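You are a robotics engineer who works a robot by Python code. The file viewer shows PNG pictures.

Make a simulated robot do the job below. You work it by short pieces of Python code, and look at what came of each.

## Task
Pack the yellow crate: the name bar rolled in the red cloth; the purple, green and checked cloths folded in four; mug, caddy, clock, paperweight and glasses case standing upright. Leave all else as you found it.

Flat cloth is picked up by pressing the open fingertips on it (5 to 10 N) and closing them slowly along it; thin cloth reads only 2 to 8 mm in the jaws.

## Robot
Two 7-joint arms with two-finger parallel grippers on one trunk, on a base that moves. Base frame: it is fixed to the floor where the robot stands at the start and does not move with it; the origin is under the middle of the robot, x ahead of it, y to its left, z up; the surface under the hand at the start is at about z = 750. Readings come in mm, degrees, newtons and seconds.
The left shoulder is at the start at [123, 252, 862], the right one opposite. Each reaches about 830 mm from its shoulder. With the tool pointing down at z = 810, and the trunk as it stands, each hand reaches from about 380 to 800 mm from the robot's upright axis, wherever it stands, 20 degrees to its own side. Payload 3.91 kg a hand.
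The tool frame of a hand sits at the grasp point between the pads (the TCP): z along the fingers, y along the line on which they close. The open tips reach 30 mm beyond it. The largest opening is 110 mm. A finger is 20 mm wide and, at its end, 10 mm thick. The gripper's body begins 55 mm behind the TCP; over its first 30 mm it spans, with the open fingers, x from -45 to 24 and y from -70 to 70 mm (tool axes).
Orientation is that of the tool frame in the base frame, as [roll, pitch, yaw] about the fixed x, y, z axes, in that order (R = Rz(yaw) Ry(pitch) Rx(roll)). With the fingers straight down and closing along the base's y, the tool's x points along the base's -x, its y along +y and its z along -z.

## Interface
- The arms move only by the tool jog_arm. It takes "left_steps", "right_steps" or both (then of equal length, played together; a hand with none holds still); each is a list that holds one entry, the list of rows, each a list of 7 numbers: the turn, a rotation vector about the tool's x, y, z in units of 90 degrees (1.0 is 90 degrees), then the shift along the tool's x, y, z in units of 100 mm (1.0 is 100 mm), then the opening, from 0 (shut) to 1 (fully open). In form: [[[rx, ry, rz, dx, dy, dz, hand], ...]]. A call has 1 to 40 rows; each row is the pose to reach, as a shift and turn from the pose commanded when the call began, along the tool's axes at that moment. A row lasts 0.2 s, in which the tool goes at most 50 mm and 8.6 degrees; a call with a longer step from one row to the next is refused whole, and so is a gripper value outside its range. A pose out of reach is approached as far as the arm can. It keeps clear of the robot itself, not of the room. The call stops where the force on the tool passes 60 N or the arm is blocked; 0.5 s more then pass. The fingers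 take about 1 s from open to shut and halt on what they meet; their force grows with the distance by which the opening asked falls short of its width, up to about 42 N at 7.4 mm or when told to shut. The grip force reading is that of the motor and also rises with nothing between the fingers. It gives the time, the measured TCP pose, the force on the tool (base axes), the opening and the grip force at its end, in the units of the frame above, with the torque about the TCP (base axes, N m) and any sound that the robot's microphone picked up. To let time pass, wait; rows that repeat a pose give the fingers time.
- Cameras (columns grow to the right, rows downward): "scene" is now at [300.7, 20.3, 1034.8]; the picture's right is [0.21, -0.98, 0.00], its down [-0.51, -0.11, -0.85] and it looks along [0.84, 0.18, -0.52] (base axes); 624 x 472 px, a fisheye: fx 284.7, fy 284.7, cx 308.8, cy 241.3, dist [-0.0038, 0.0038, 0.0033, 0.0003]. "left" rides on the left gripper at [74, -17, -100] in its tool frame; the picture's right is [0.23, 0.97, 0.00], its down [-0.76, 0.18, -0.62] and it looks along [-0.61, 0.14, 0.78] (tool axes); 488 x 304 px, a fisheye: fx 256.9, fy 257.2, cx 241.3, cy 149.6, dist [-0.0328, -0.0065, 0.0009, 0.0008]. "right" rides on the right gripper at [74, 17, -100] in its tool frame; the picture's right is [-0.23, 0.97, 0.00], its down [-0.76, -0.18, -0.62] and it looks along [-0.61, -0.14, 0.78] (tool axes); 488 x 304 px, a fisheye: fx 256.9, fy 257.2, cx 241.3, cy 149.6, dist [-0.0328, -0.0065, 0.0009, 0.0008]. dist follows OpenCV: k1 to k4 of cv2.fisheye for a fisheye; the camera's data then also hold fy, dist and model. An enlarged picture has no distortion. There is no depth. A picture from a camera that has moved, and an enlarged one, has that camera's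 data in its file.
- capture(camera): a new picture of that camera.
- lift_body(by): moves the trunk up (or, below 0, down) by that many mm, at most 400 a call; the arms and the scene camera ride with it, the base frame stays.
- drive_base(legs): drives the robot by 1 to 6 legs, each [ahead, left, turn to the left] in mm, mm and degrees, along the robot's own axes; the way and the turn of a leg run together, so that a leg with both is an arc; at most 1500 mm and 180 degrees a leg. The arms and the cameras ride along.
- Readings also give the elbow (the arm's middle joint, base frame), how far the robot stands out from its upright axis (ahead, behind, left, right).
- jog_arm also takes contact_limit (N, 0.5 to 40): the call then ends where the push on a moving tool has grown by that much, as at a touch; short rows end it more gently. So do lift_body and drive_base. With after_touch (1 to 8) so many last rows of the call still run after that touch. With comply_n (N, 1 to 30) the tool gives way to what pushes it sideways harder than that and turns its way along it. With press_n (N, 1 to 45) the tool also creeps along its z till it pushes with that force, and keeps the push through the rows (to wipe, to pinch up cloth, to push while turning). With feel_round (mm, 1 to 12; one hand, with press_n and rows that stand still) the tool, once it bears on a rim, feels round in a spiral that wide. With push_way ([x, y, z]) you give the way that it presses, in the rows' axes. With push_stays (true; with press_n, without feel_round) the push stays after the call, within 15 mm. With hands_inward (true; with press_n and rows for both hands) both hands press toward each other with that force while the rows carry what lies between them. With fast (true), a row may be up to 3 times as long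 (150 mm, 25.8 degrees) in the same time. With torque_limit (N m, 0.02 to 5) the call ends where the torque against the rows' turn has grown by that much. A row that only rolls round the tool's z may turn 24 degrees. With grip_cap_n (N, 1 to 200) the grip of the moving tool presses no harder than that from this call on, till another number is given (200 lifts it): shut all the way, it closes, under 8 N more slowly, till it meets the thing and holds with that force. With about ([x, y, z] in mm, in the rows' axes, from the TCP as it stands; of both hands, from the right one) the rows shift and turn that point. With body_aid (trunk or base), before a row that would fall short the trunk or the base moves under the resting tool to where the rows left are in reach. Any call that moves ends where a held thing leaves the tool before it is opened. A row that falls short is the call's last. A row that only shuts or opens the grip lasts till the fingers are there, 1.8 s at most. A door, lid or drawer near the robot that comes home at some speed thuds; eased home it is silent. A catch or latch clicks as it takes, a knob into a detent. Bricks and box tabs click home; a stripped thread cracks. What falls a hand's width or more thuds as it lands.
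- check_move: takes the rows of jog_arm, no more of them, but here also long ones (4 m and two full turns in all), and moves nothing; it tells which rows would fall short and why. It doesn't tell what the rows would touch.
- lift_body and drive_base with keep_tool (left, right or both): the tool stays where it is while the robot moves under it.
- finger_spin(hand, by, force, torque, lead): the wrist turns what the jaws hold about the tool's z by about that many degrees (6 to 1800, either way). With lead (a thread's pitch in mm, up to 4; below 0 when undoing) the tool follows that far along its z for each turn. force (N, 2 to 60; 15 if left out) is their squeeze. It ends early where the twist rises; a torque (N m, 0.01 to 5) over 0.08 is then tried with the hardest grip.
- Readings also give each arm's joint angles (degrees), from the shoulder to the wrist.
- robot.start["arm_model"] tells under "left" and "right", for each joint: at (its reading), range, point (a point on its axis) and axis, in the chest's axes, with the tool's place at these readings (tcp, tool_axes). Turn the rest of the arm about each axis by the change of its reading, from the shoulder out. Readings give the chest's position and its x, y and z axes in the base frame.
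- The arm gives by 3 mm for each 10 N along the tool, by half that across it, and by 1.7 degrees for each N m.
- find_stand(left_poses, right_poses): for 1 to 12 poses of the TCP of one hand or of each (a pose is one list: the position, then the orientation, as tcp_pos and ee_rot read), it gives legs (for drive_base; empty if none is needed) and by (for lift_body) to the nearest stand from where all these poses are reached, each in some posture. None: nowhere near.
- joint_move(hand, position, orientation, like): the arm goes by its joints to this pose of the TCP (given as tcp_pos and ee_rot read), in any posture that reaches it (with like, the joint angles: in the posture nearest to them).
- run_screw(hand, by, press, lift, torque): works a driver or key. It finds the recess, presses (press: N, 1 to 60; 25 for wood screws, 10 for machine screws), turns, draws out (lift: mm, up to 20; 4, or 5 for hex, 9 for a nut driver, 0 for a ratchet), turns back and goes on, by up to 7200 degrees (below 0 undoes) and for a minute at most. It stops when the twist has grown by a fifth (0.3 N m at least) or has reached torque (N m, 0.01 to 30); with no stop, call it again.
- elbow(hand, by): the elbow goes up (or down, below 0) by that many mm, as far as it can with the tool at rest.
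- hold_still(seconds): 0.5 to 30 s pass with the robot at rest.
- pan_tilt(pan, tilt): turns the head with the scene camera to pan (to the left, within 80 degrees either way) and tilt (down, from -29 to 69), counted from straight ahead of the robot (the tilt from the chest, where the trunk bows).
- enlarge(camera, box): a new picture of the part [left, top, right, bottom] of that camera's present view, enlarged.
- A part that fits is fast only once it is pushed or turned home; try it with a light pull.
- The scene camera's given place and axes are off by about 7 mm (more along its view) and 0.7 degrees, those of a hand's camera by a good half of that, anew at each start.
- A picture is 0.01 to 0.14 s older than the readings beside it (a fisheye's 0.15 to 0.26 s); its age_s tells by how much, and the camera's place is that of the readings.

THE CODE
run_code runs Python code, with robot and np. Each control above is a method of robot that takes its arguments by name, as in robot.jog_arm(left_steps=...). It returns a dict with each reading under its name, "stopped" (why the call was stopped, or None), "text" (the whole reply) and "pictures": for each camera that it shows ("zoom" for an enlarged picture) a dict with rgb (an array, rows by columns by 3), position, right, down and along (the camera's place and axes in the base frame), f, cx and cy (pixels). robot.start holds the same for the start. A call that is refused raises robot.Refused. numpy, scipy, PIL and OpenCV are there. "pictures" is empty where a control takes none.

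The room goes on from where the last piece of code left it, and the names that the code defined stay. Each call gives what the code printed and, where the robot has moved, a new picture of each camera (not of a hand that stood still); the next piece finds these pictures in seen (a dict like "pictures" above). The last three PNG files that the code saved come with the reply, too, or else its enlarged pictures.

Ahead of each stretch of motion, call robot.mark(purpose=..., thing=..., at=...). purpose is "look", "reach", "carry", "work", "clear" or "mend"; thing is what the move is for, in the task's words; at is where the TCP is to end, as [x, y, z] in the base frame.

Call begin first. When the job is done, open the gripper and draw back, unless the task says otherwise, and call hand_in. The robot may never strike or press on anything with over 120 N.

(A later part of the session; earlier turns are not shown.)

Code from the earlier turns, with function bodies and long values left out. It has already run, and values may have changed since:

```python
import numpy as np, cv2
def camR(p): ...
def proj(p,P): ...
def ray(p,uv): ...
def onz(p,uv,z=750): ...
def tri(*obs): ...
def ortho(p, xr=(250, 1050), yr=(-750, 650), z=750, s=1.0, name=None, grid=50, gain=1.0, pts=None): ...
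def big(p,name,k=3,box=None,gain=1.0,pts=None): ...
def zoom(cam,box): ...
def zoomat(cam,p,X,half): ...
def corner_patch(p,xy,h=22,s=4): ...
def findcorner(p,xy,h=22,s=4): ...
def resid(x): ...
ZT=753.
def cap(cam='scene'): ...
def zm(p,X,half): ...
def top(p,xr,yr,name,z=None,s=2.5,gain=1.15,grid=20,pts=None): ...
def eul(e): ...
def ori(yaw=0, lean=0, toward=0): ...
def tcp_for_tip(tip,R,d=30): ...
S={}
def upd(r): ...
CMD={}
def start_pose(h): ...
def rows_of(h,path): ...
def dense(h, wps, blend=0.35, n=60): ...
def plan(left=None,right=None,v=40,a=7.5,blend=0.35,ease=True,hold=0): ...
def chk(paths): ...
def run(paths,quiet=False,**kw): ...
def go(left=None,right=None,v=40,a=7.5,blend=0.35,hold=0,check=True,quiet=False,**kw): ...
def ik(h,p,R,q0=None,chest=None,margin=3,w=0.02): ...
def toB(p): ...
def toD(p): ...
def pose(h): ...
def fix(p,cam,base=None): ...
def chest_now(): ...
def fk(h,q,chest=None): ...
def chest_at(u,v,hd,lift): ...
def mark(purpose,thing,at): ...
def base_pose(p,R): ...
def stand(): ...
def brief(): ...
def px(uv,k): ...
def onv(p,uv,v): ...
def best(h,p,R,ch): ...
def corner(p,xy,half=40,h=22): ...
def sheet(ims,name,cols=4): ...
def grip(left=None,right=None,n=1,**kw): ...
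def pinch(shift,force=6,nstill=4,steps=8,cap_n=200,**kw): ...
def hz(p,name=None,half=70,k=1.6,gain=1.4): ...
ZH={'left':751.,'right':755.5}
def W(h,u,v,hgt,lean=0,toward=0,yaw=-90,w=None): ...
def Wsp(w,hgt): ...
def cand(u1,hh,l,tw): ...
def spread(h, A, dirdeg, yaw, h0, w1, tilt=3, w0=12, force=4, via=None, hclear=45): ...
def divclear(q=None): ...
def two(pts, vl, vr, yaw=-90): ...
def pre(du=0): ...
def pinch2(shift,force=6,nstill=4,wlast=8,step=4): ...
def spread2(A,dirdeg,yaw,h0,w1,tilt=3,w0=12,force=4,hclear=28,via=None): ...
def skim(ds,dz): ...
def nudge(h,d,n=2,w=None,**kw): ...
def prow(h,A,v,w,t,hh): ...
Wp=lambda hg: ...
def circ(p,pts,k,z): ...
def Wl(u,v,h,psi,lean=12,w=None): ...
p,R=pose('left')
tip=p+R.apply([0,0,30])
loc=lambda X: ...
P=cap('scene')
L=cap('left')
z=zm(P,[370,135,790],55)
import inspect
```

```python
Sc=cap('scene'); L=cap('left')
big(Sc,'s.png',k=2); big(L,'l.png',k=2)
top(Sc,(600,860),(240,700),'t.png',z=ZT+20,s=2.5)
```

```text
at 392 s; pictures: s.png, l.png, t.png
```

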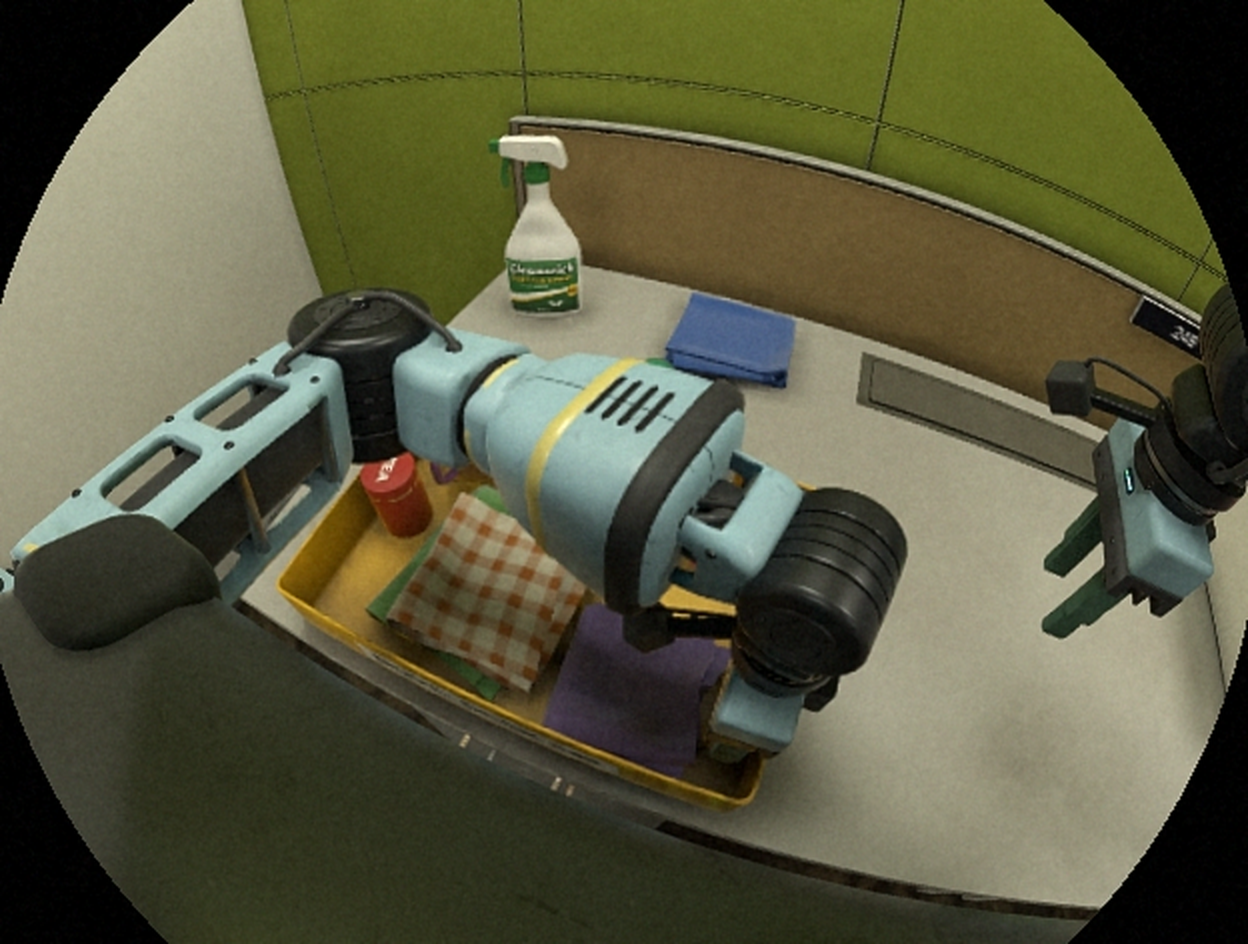

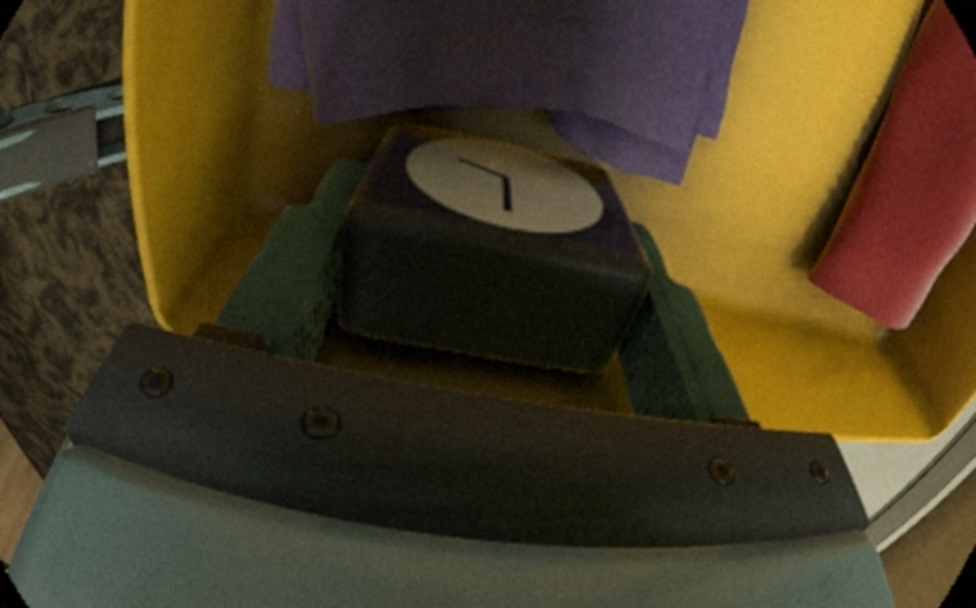

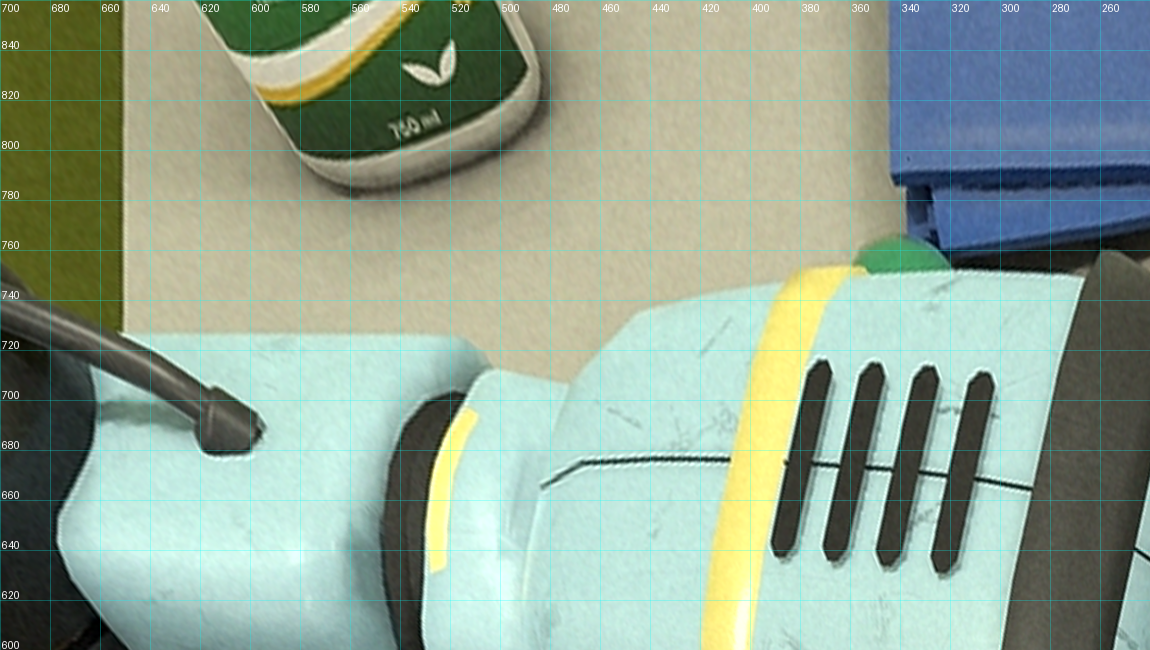

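```python
up=W('left',368.7,136.4,112,w=80)
mark('clear','clock',up[0])
p,R=pose('left'); CMD['left']=None
run({'left':[(p,R,80)]*2})
wps=[W('left',368.7,136.4,60,w=80),up]
go(left=wps,v=35,quiet=True)
pre=Wl(712,340,72,0,w=78)
mark('reach','paperweight',pre[0])
go(left=[Wl(470,195,128,-62,lean=4,w=78),Wl(640,295,112,-15,lean=10,w=78),pre],v=42)
L=cap('left'); Sc=cap('scene')
big(Sc,'s.png',k=2); big(L,'l.png',k=2)
top(L,(640,820),(250,430),'t.png',z=ZH['left']+10,s=5,grid=10)
```

```text
left tcp [368.9 136.3 805.4] tip [368.7 136.4 775.4] rpy [-179.6   -0.2   90.1] F [0.2, 0.0, 0.7] w 80.0 gf 0.0 q [108, 12, -93, 114, 76, -90, 11]
right tcp [449.7 -52.3 971.4] tip [450.1 -52.6 941.4] rpy [179.3   0.4  85. ] F [-0.5, -0.1, -0.2] w 41.7 gf 0.0 q [123, 47, -77, 119, -83, 102, -13]
t 392.4 stand [  5.5 151.5   0.1] chest z 1090.3 stopped None ["left joints allow a turn about the tool's z of: [180.0, -170.0]"]
left tcp [705.5 339.5 852.5] tip [711.8 339.4 823.2] rpy [-179.8   12.1  179.9] F [0.3, 0.2, 0.7] w 80.0 gf 0.0 q [112, 21, -80, 58, 73, -81, 36]
right tcp [449.7 -52.3 971.4] tip [450.1 -52.6 941.4] rpy [179.3   0.4  85. ] F [-0.5, -0.2, -0.3] w 41.7 gf 0.0 q [123, 47, -77, 119, -83, 102, -13]
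t 397.0 stand [  5.5 151.5   0.1] chest z 1090.6 stopped None ["left joints allow a turn about the tool's z of: [210.0, -140.0]"]
at 397 s; pictures: scene, left, s.png, l.png, t.png
```

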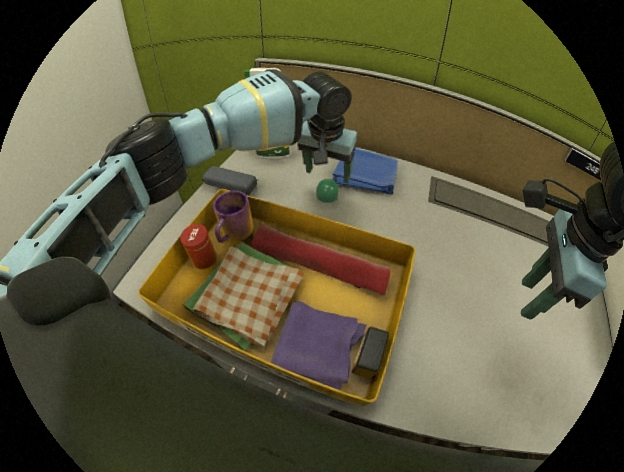

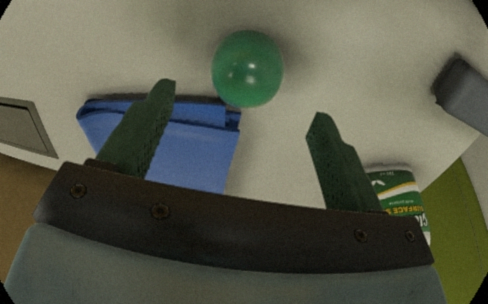

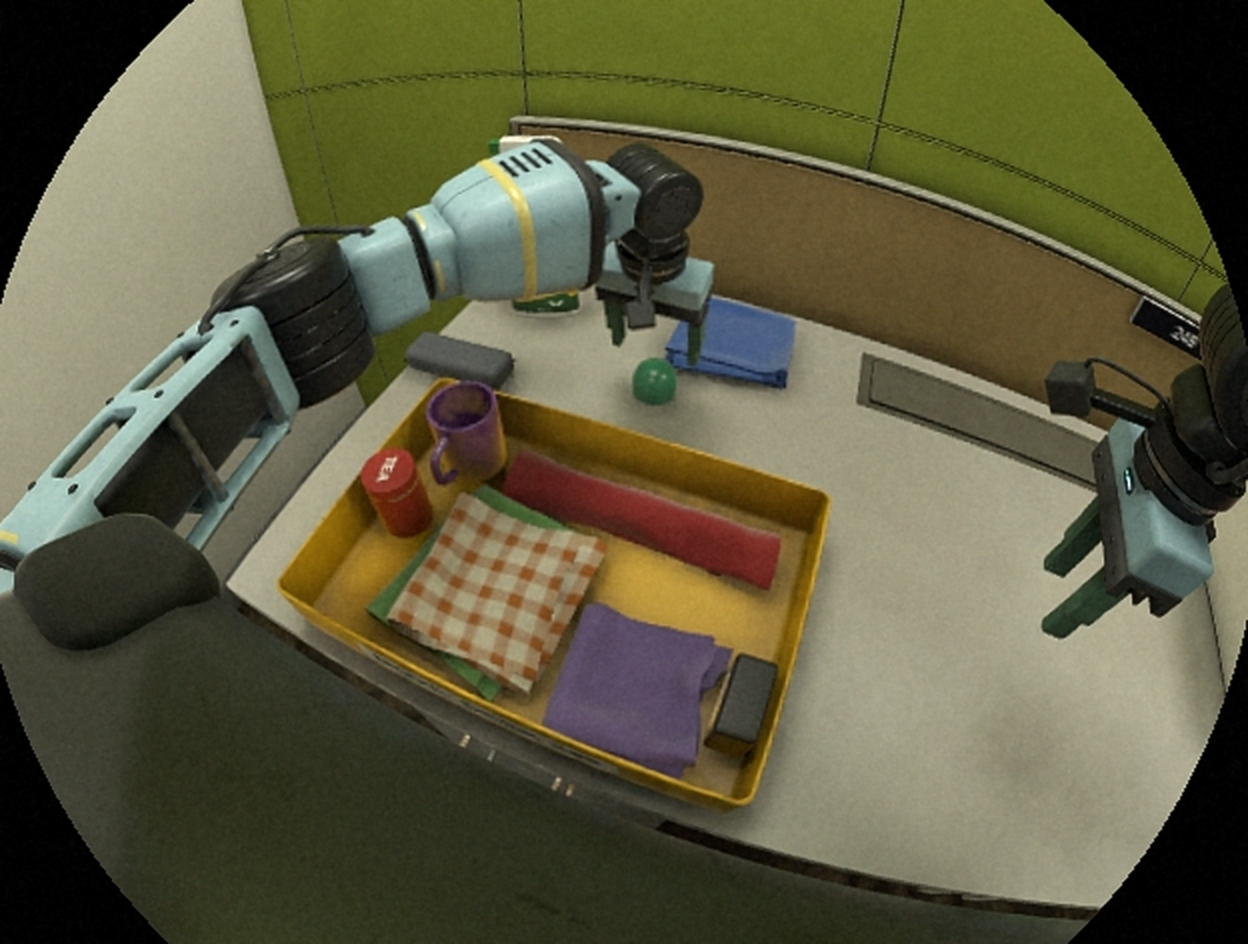

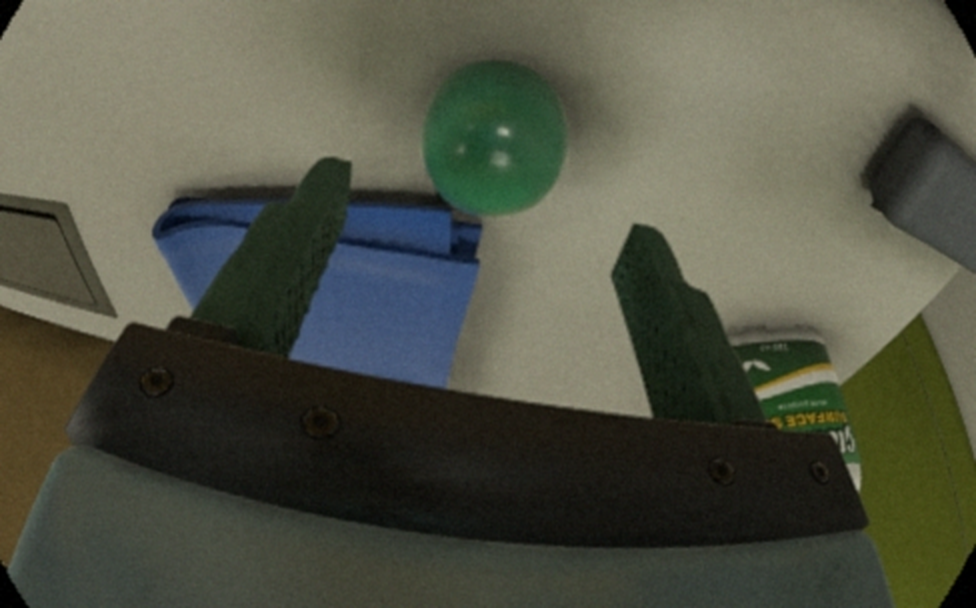

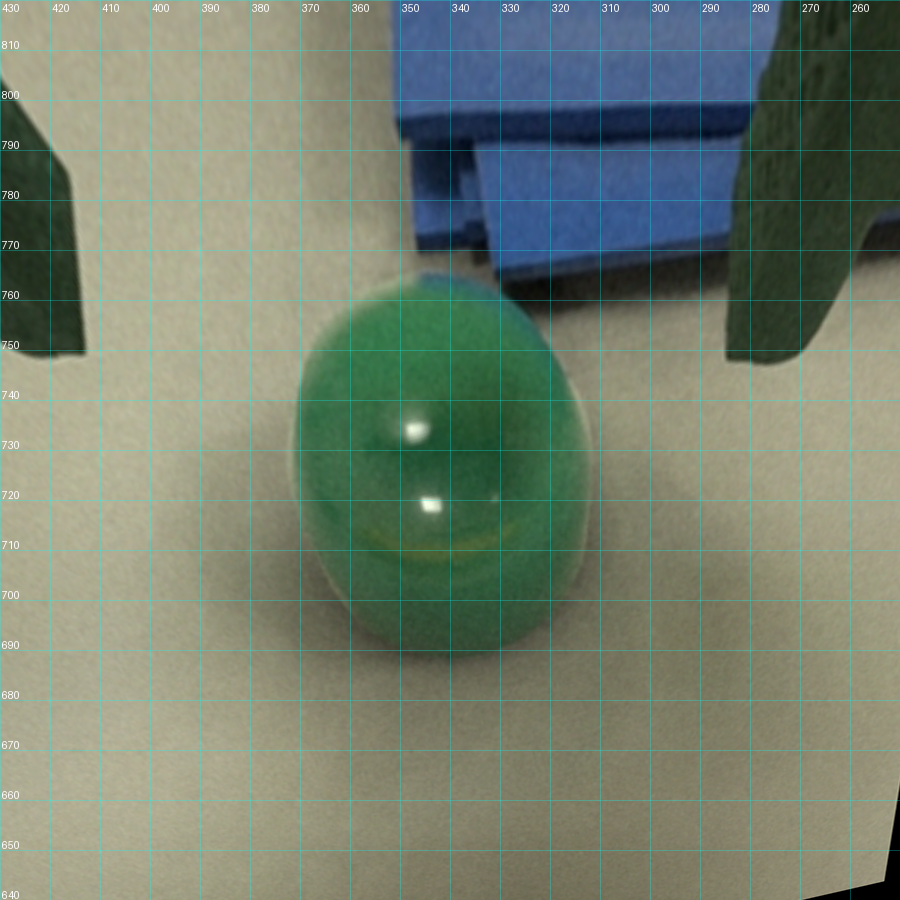

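```python
C=np.array(L['position']); print(C, C[2]-ZH['left'])
z0=ZH['left']+10
def at(u,v,hh): 
    P=np.array([u,v,z0]); t=(ZH['left']+hh-C[2])/(P[2]-C[2]); return np.round(C+t*(P-C),1)
print('near base',at(688.5,342,0), at(688.5,342,3))
for hh in (15,20,25): print(hh, at(730,372,hh), at(730,312,hh))
# sphere fit with side+far rays
from scipy.optimize import least_squares
pts=[(730,372),(730,312),(765.5,345),(750,370),(750,319),(760,358),(760,329)]
def res(x):
    c=np.array([x[0],x[1],ZH['left']+x[2]]); o=[]
    for u,v in pts:
        d=np.array([u,v,z0])-C; d/=np.linalg.norm(d); o.append(np.linalg.norm(np.cross(c-C,d))-x[3])
    nb=at(688.5,342,0); o.append(np.hypot(nb[0]-x[0],nb[1]-x[1])-x[3])
    return o
s=least_squares(res,[720,340,20,27]); print(s.x.round(1), np.round(s.fun,1))
Z=zm(Sc,[722,340,ZT+22],60)
```

```text
[614.9 321.  935.5] 184.516768406065
near base [692.7 343.2 751. ] [691.5 342.8 754. ]
15 [726.7 370.5 766. ] [726.7 312.3 766. ]
20 [723.4 369.1 771. ] [723.4 312.5 771. ]
25 [720.1 367.6 776. ] [720.1 312.8 776. ]
[720.7 340.8  18.5  28.2] [-0.6  0.2  0.2  1.2 -0.1 -0.7 -0.2 -0. ]
at 397 s; pictures: 929_zoom.png
```

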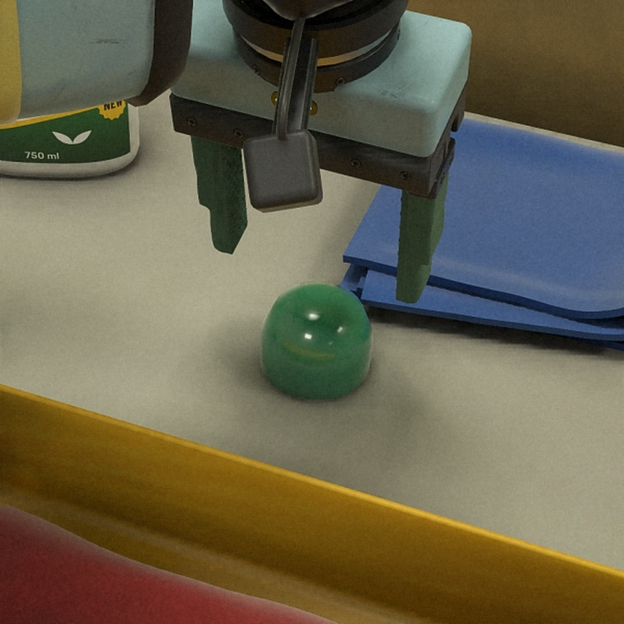

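```python
g=Wl(723,341,5,0,w=80)
mark('reach','paperweight',g[0])
go(left=[Wl(721,341,40,0,w=80),Wl(722.5,341,15,0,w=80)],v=28,quiet=True)
go(left=[g],v=5,contact_limit=4)
grip(left=0,grip_cap_n=30)
L=cap('left'); Sc=cap('scene'); big(L,'l.png',k=2)
Z=zm(Sc,[722,340,ZT+30],70)
```

```text
left tcp [716.9 340.3 785.6] tip [723.2 340.2 756.3] rpy [-179.8   12.2  179.9] F [-0.1, -0.1, 0.8] w 80.0 gf 0.1 q [107, 17, -80, 48, 70, -74, 31]
right tcp [449.7 -52.3 971.3] tip [450.1 -52.6 941.3] rpy [179.3   0.4  85. ] F [-0.4, -0.1, -0.3] w 41.7 gf 0.0 q [123, 47, -77, 119, -83, 102, -13]
t 399.5 stand [  5.5 151.5   0.1] chest z 1090.6 stopped None ["left joints allow a turn about the tool's z of: [200.0, -140.0]"]
left tcp [717.  340.5 785.6] tip [723.3 340.3 756.3] rpy [-179.8   12.2  179.9] F [0.1, 0.4, 0.7] w 55.0 gf 28.1 q [107, 17, -80, 48, 70, -74, 31]
right tcp [449.7 -52.3 971.4] tip [450.1 -52.6 941.4] rpy [179.3   0.4  85. ] F [-0.5, -0.2, -0.2] w 41.7 gf 0.1 q [123, 47, -77, 119, -83, 102, -13]
t 400.7 stand [  5.5 151.5   0.1] chest z 1090.6 stopped None ["left joints allow a turn about the tool's z of: [200.0, -140.0]"]
at 401 s; pictures: scene, left, l.png
```

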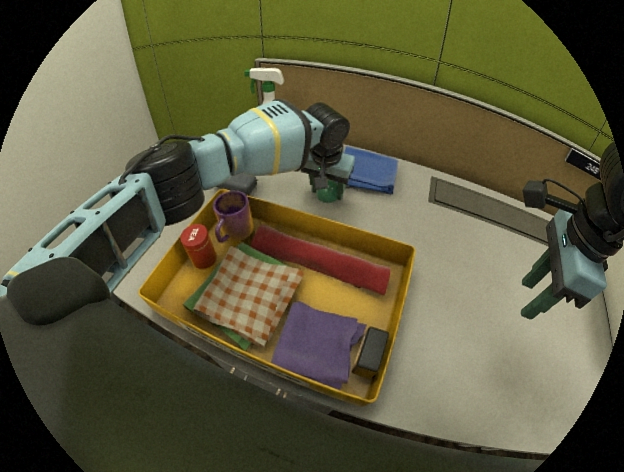

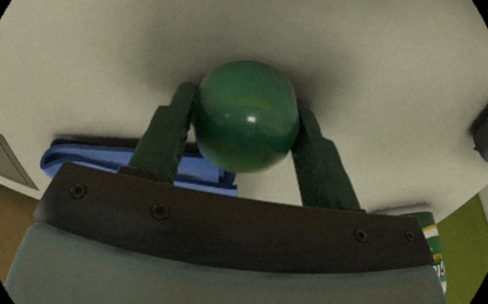

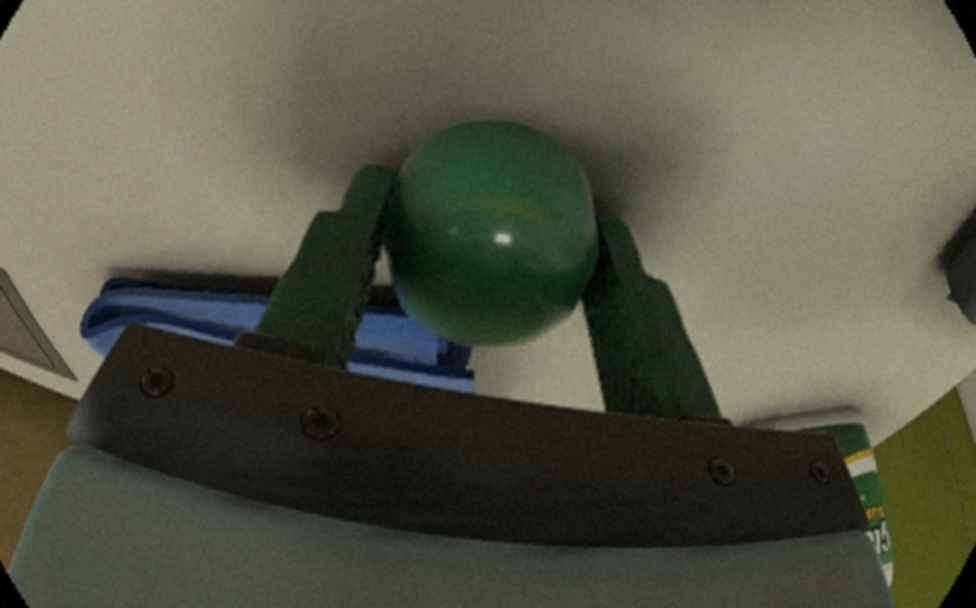

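```python
tgt=Wl(347,508.5,10,-90)
mark('carry','paperweight',tgt[0])
wps=[Wl(722,341,45,0),Wl(700,350,105,-5),Wl(600,385,122,-30),Wl(440,465,122,-72),Wl(355,505,112,-88),Wl(347,508.5,80,-90)]
go(left=wps,v=36)
L=cap('left'); Sc=cap('scene'); big(L,'l.png',k=2)
top(L,(260,480),(420,600),'t.png',z=ZH['left']+5,s=4.5,grid=10)
Z=zm(Sc,[380,500,ZT+50],90)
```

```text
left tcp [347.  514.2 859.1] tip [347.1 507.8 829.8] rpy [179.9  12.2  89.8] F [-0.1, -0.3, -1.4] w 55.0 gf 28.2 q [102, 92, -78, 133, 95, -76, -50]
right tcp [449.8 -52.4 971.3] tip [450.2 -52.7 941.3] rpy [179.3   0.4  85. ] F [-0.3, -0.1, -0.2] w 41.7 gf 0.0 q [123, 47, -77, 119, -83, 102, -13]
t 404.5 stand [  5.6 151.4   0.1] chest z 1088.8 stopped None ["left joints allow a turn about the tool's z of: [120.0, -220.0]"]
at 405 s; pictures: scene, left, l.png, t.png
```

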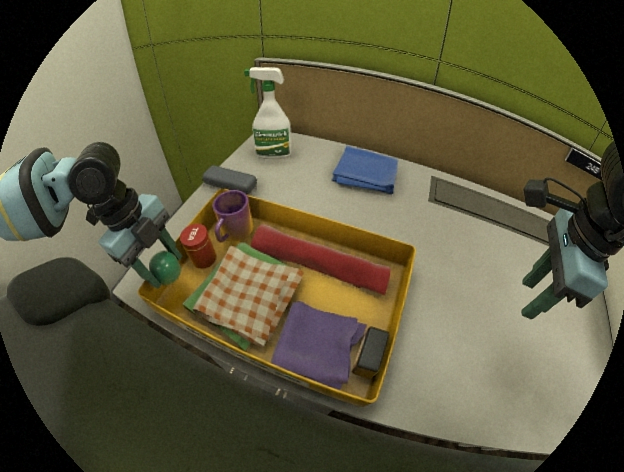

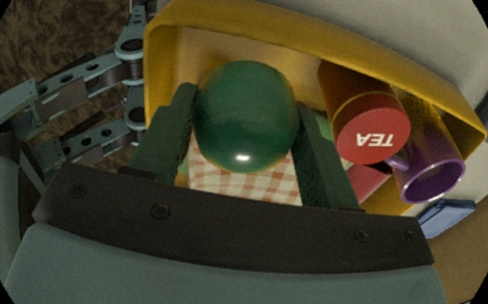

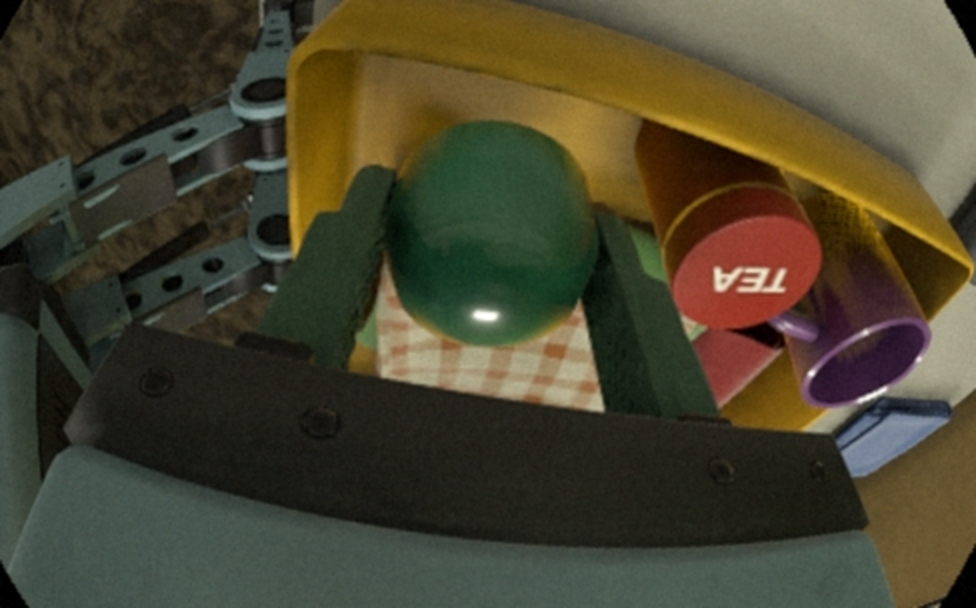

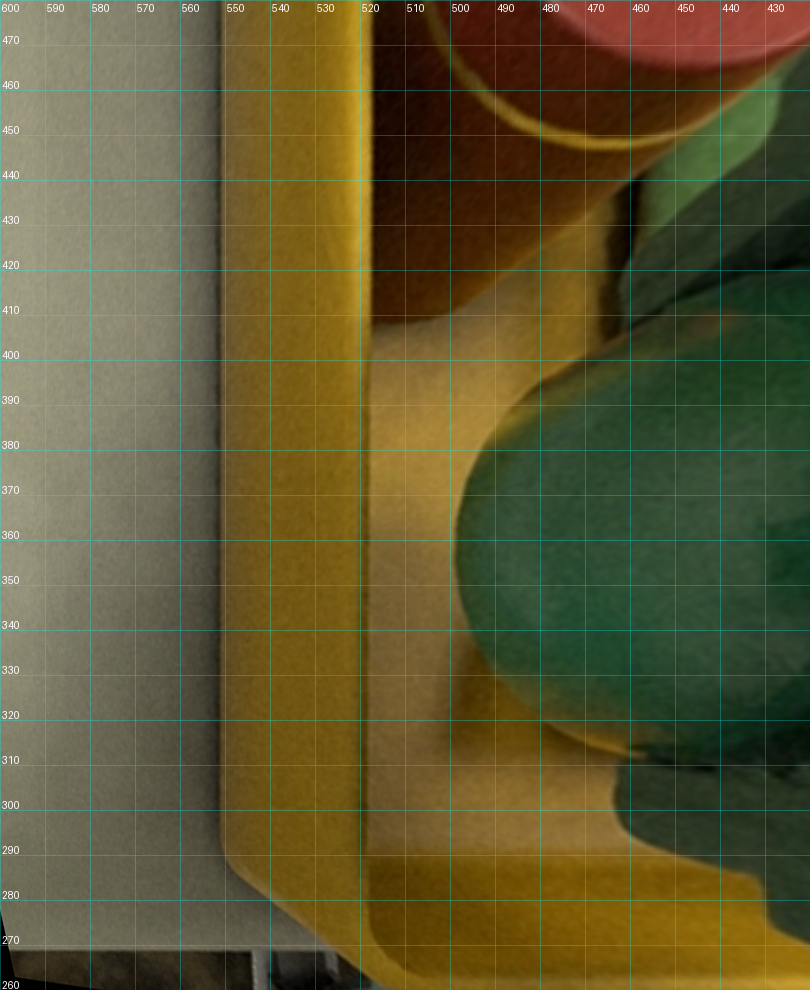

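```python
go(left=[Wl(347,509,20,-90)],v=22,quiet=True)
go(left=[Wl(347,509,3,-90)],v=3,contact_limit=2.5)
L=cap('left'); Sc=cap('scene'); big(L,'l.png',k=2)
Z=zm(Sc,[370,505,ZT+35],80)
```

```text
left tcp [348.  515.3 789.6] tip [348.  509.1 760.3] rpy [179.9  12.   89.9] F [0.3, -0.2, -1.3] w 55.0 gf 28.0 q [94, 89, -83, 130, 85, -66, -51]
right tcp [449.7 -52.3 971.3] tip [450.1 -52.6 941.3] rpy [179.3   0.4  85. ] F [-0.5, -0.1, -0.2] w 41.7 gf 0.1 q [123, 47, -77, 119, -83, 102, -13]
t 407.4 stand [  5.5 151.4   0.1] chest z 1088.8 stopped stopped in row 6 (left hand): the force on the tool changed by as much as was asked; the commanded pose now lies on the row's line, as far along as the tool got ["left joints allow a turn about the tool's z of: [120.0, -220.0]", "stopped in row 6 (left hand): the force on the tool changed by as much as was asked; the commanded pose now lies on the row's line, as far along as the tool got"]
at 407 s; pictures: scene, left, l.png
```

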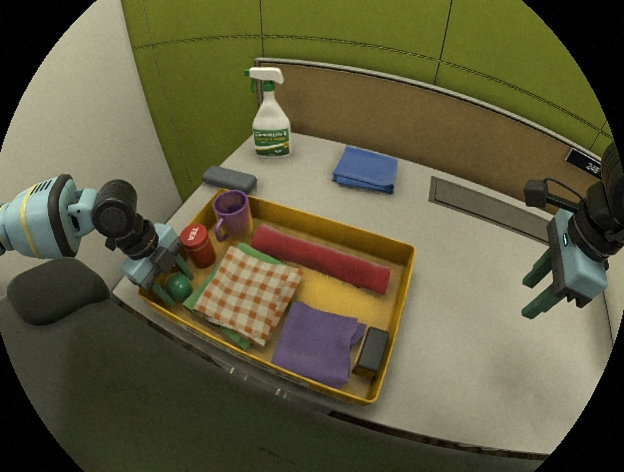

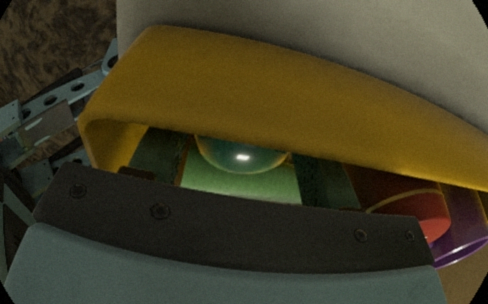

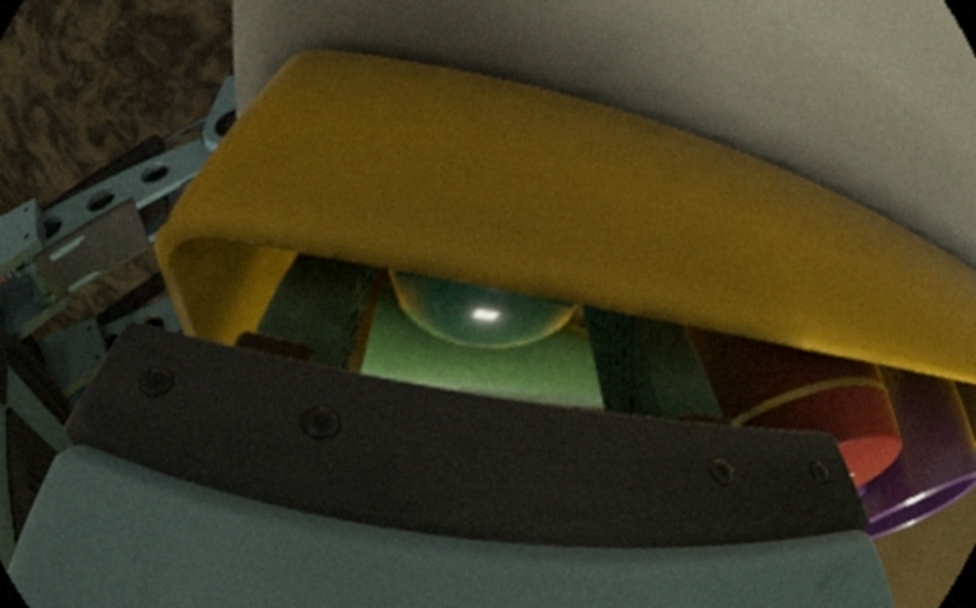

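```python
Z1=zm(Sc,[370,505,ZT+25],60); big(Z1,'z1.png',k=1,gain=1.5)
Z=zm(Sc,[671,591,ZT+20],110); top(Z,(600,760),(490,700),'t.png',z=ZT+33,s=5,grid=10)
Z2=zm(Sc,[460,210,ZT+10],150); top(Z2,(380,580),(90,340),'t2.png',z=ZT+10,s=4,grid=10)
```

```text
at 407 s; pictures: z1.png, t.png, t2.png
```

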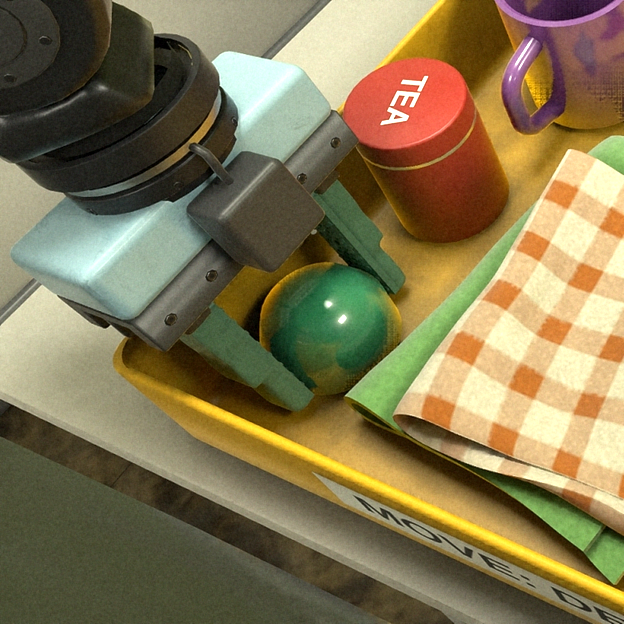

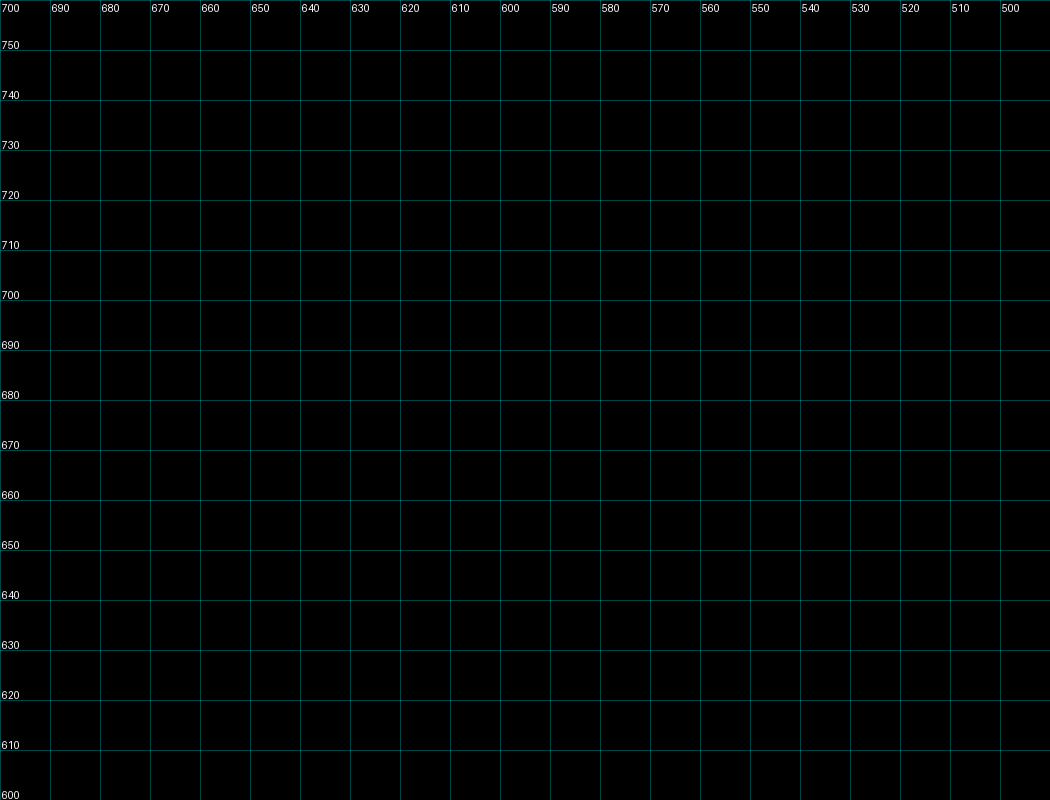

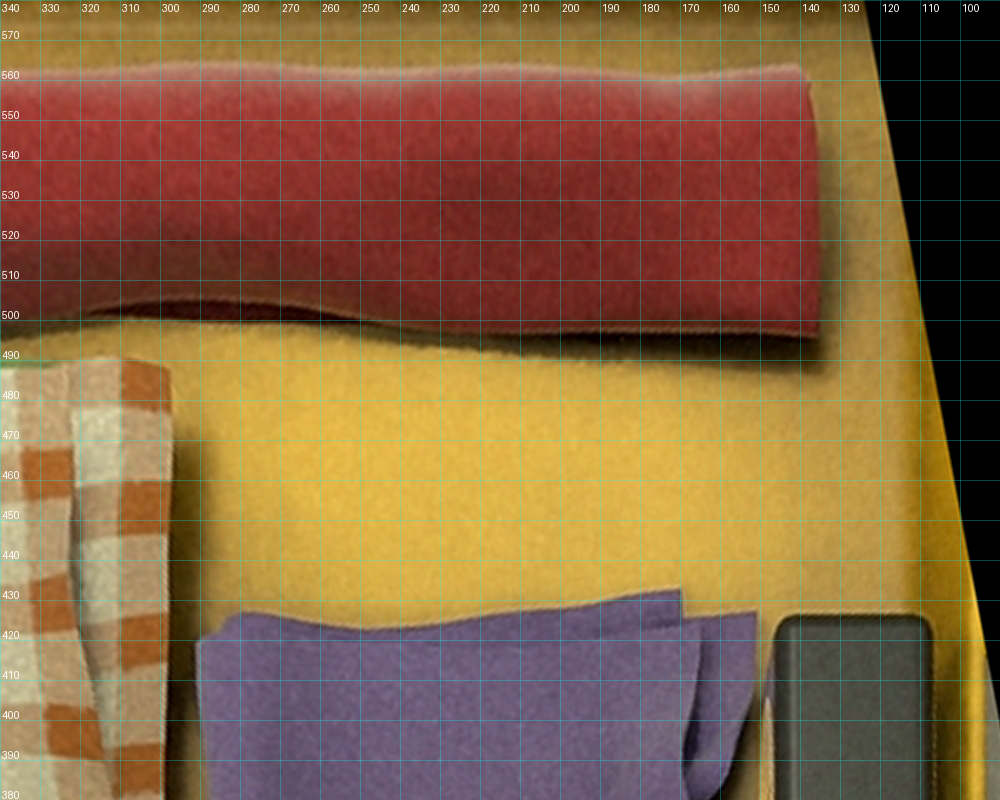

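```python
Zc=zm(Sc,[671,591,ZT+20],45); big(Zc,'z1.png',k=1.5,gain=1.3)
print({k:np.round(v,2) for k,v in Zc.items() if k in('position','along','f','cx','cy')})
top(Zc,(600,760),(490,700),'t.png',z=ZT+33,s=5,grid=10)
top(Sc,(600,760),(490,700),'t2.png',z=ZT+33,s=5,grid=10)
```

```text
{'position': array([ 214.7,  178.3, 1234. ]), 'along': array([ 0.6,  0.2, -0.8]), 'f': np.float64(1670.8), 'cx': np.float64(835.6), 'cy': np.float64(725.6)}
Traceback (most recent call last):
  File "code165", line 3, in <module>
    top(Zc,(600,760),(490,700),'t.png',z=ZT+33,s=5,grid=10)
    ~~~^^^^^^^^^^^^^^^^^^^^^^^^^^^^^^^^^^^^^^^^^^^^^^^^^^^^
Refused: 492 is not a number from 0 to 472
at 407 s; pictures: z1.png
```

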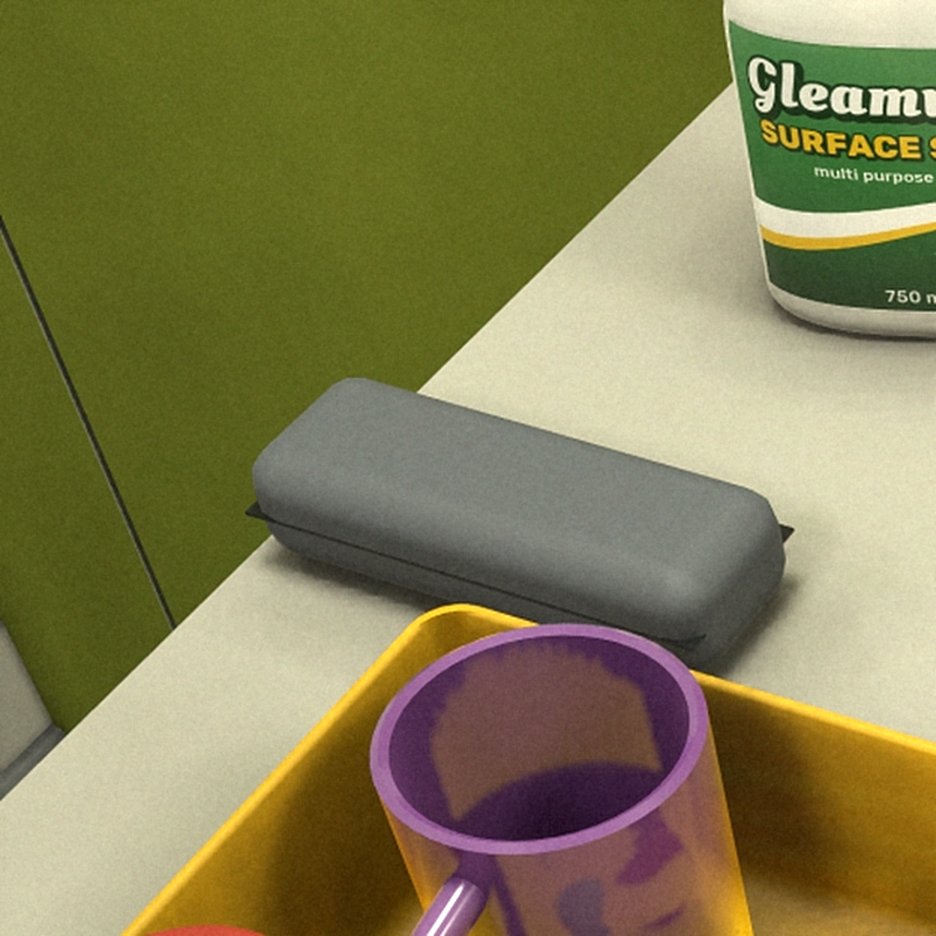

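```python
for hh in (17,20):
    P=[onz(Zc,px(q,1.5),ZT+hh)[:2] for q in ((245,513),(705,636),(795,529))]
    print(hh,np.round(P,1), 'centre',np.round((P[0]+P[2])/2,1), 'len',np.linalg.norm(P[0]-P[1]).round(1),'wid',np.linalg.norm(P[2]-P[1]).round(1),'ang',np.degrees(np.arctan2(*(P[0]-P[1]))).round(1))
pre=W('left',667,597,75,w=78); g=W('left',667,597,9,w=78)
up=Wl(348,509.1,112,-90,w=63)
wps=[Wl(348,509.1,60,-90,w=63),up,W('left',470,545,140,7,90,w=70),W('left',620,590,125,w=78),pre,g]
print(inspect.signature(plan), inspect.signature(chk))
```

```text
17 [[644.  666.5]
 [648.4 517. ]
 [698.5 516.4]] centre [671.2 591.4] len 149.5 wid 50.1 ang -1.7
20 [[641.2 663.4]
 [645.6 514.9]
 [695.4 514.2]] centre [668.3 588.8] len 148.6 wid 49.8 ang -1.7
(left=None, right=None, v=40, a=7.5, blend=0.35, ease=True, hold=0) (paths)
at 407 s; pictures: none, as the robot has not moved
```

```python
up=Wl(348,509.1,108,-90,w=64)
mark('clear','paperweight',up[0])
p,R=pose('left'); CMD['left']=None
run({'left':[(p,R,64)]*2},quiet=True)
go(left=[Wl(348,509.1,55,-90,w=64),up],v=35,quiet=True)
pre=W('left',667,597,68,yaw=-88.3,w=78)
mark('reach','glasses case',pre[0])
go(left=[W('left',440,548,128,8,90,w=72),W('left',610,592,118,2,90,yaw=-88.5,w=78),pre],v=42)
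L=cap('left'); Sc=cap('scene'); big(L,'l.png',k=2)
top(L,(600,740),(490,700),'t.png',z=ZH['left']+17,s=5,grid=10)
```

```text
left tcp [666.4 596.  849.4] tip [666.4 595.9 819.4] rpy [-179.9    0.1   91.5] F [-0.1, 0.0, 0.8] w 78.0 gf 0.1 q [112, 38, -76, 42, 79, -91, -86]
right tcp [449.7 -52.3 971.4] tip [450.1 -52.6 941.4] rpy [179.3   0.4  85. ] F [-0.6, -0.3, -0.1] w 41.7 gf 0.0 q [123, 47, -77, 119, -83, 102, -13]
t 411.9 stand [  5.5 151.5   0.1] chest z 1089.3 stopped None ["left joints allow a turn about the tool's z of: [80.0, -260.0]"]
at 412 s; pictures: scene, left, l.png, t.png
```

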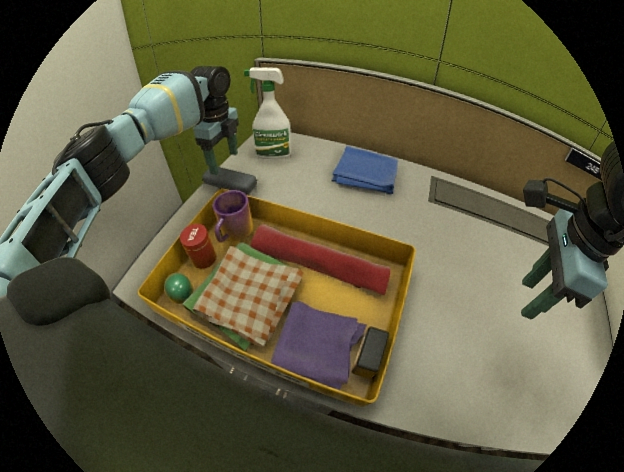

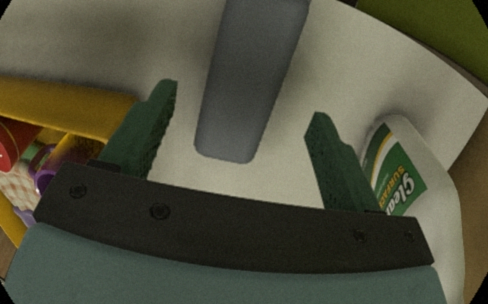

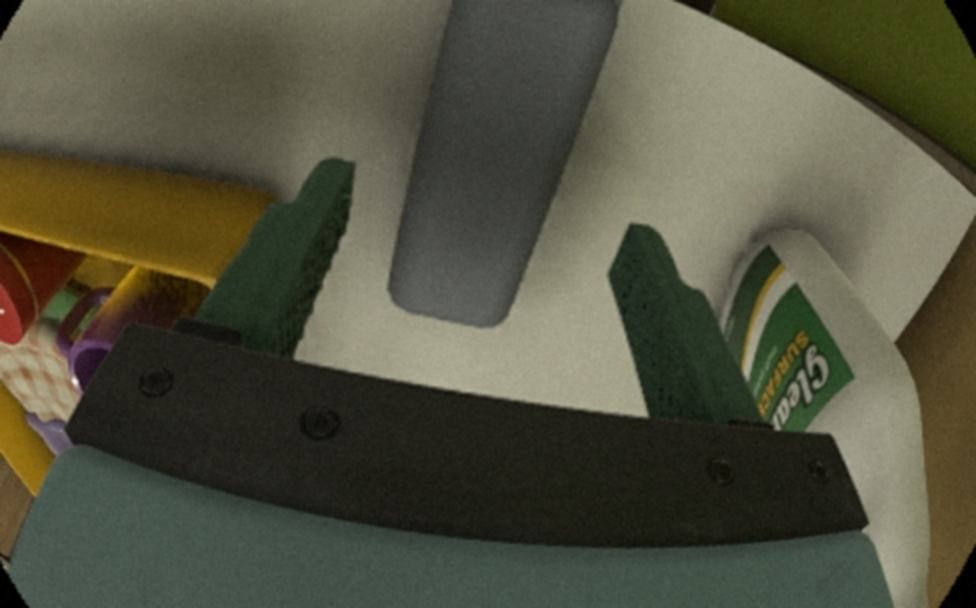

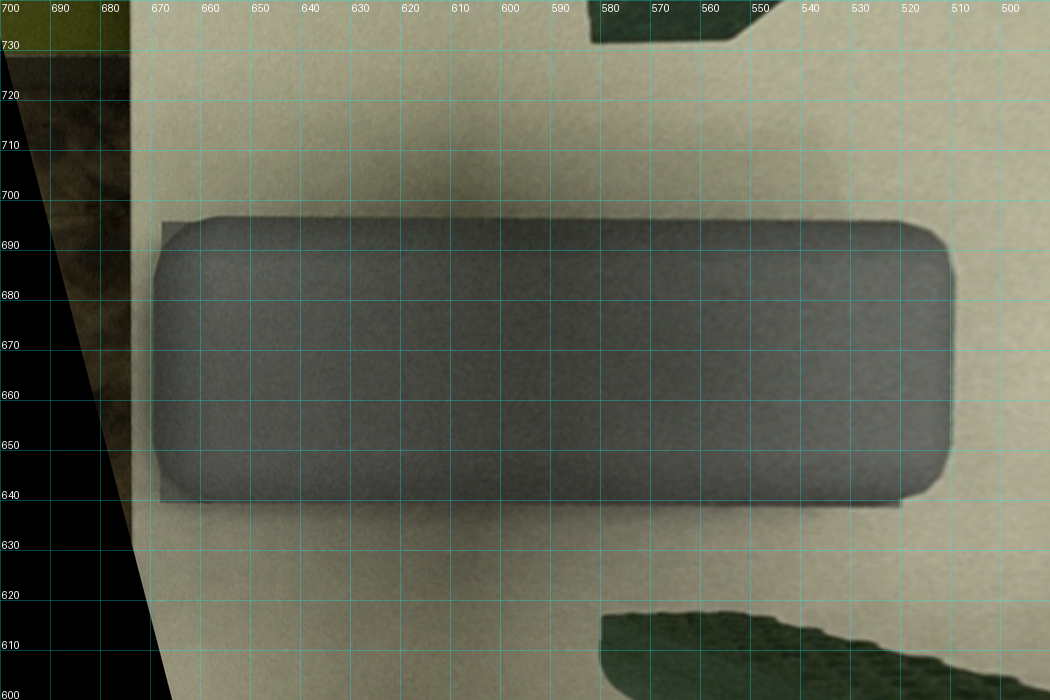

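```python
g=W('left',668,594.5,12,yaw=-90.2,w=78)
mark('reach','glasses case',g[0])
go(left=[W('left',668,594.8,40,yaw=-90,w=78),g],v=22,quiet=True)
grip(left=0,grip_cap_n=26)
L=cap('left'); Sc=cap('scene'); big(L,'l.png',k=2)
Zc=zm(Sc,[671,591,ZT+30],45); big(Zc,'z1.png',k=1.3,gain=1.3)
```

```text
left tcp [664.8 591.9 815.2] tip [664.  591.7 785.2] rpy [-178.5    0.3   89.4] F [-4.3, 2.1, 40.3] w 51.1 gf 23.7 q [109, 34, -75, 35, 78, -88, -91]
right tcp [447.1 -53.9 972.1] tip [447.5 -54.1 942.1] rpy [179.1   0.3  85. ] F [-0.5, -0.2, -0.3] w 41.7 gf 0.1 q [123, 47, -77, 119, -83, 102, -13]
t 418.3 stand [  5.5 151.5   0.1] chest z 1089.6 stopped None ["left joints allow a turn about the tool's z of: [80.0, -260.0]"]
at 419 s; pictures: scene, right, left, l.png, z1.png
```

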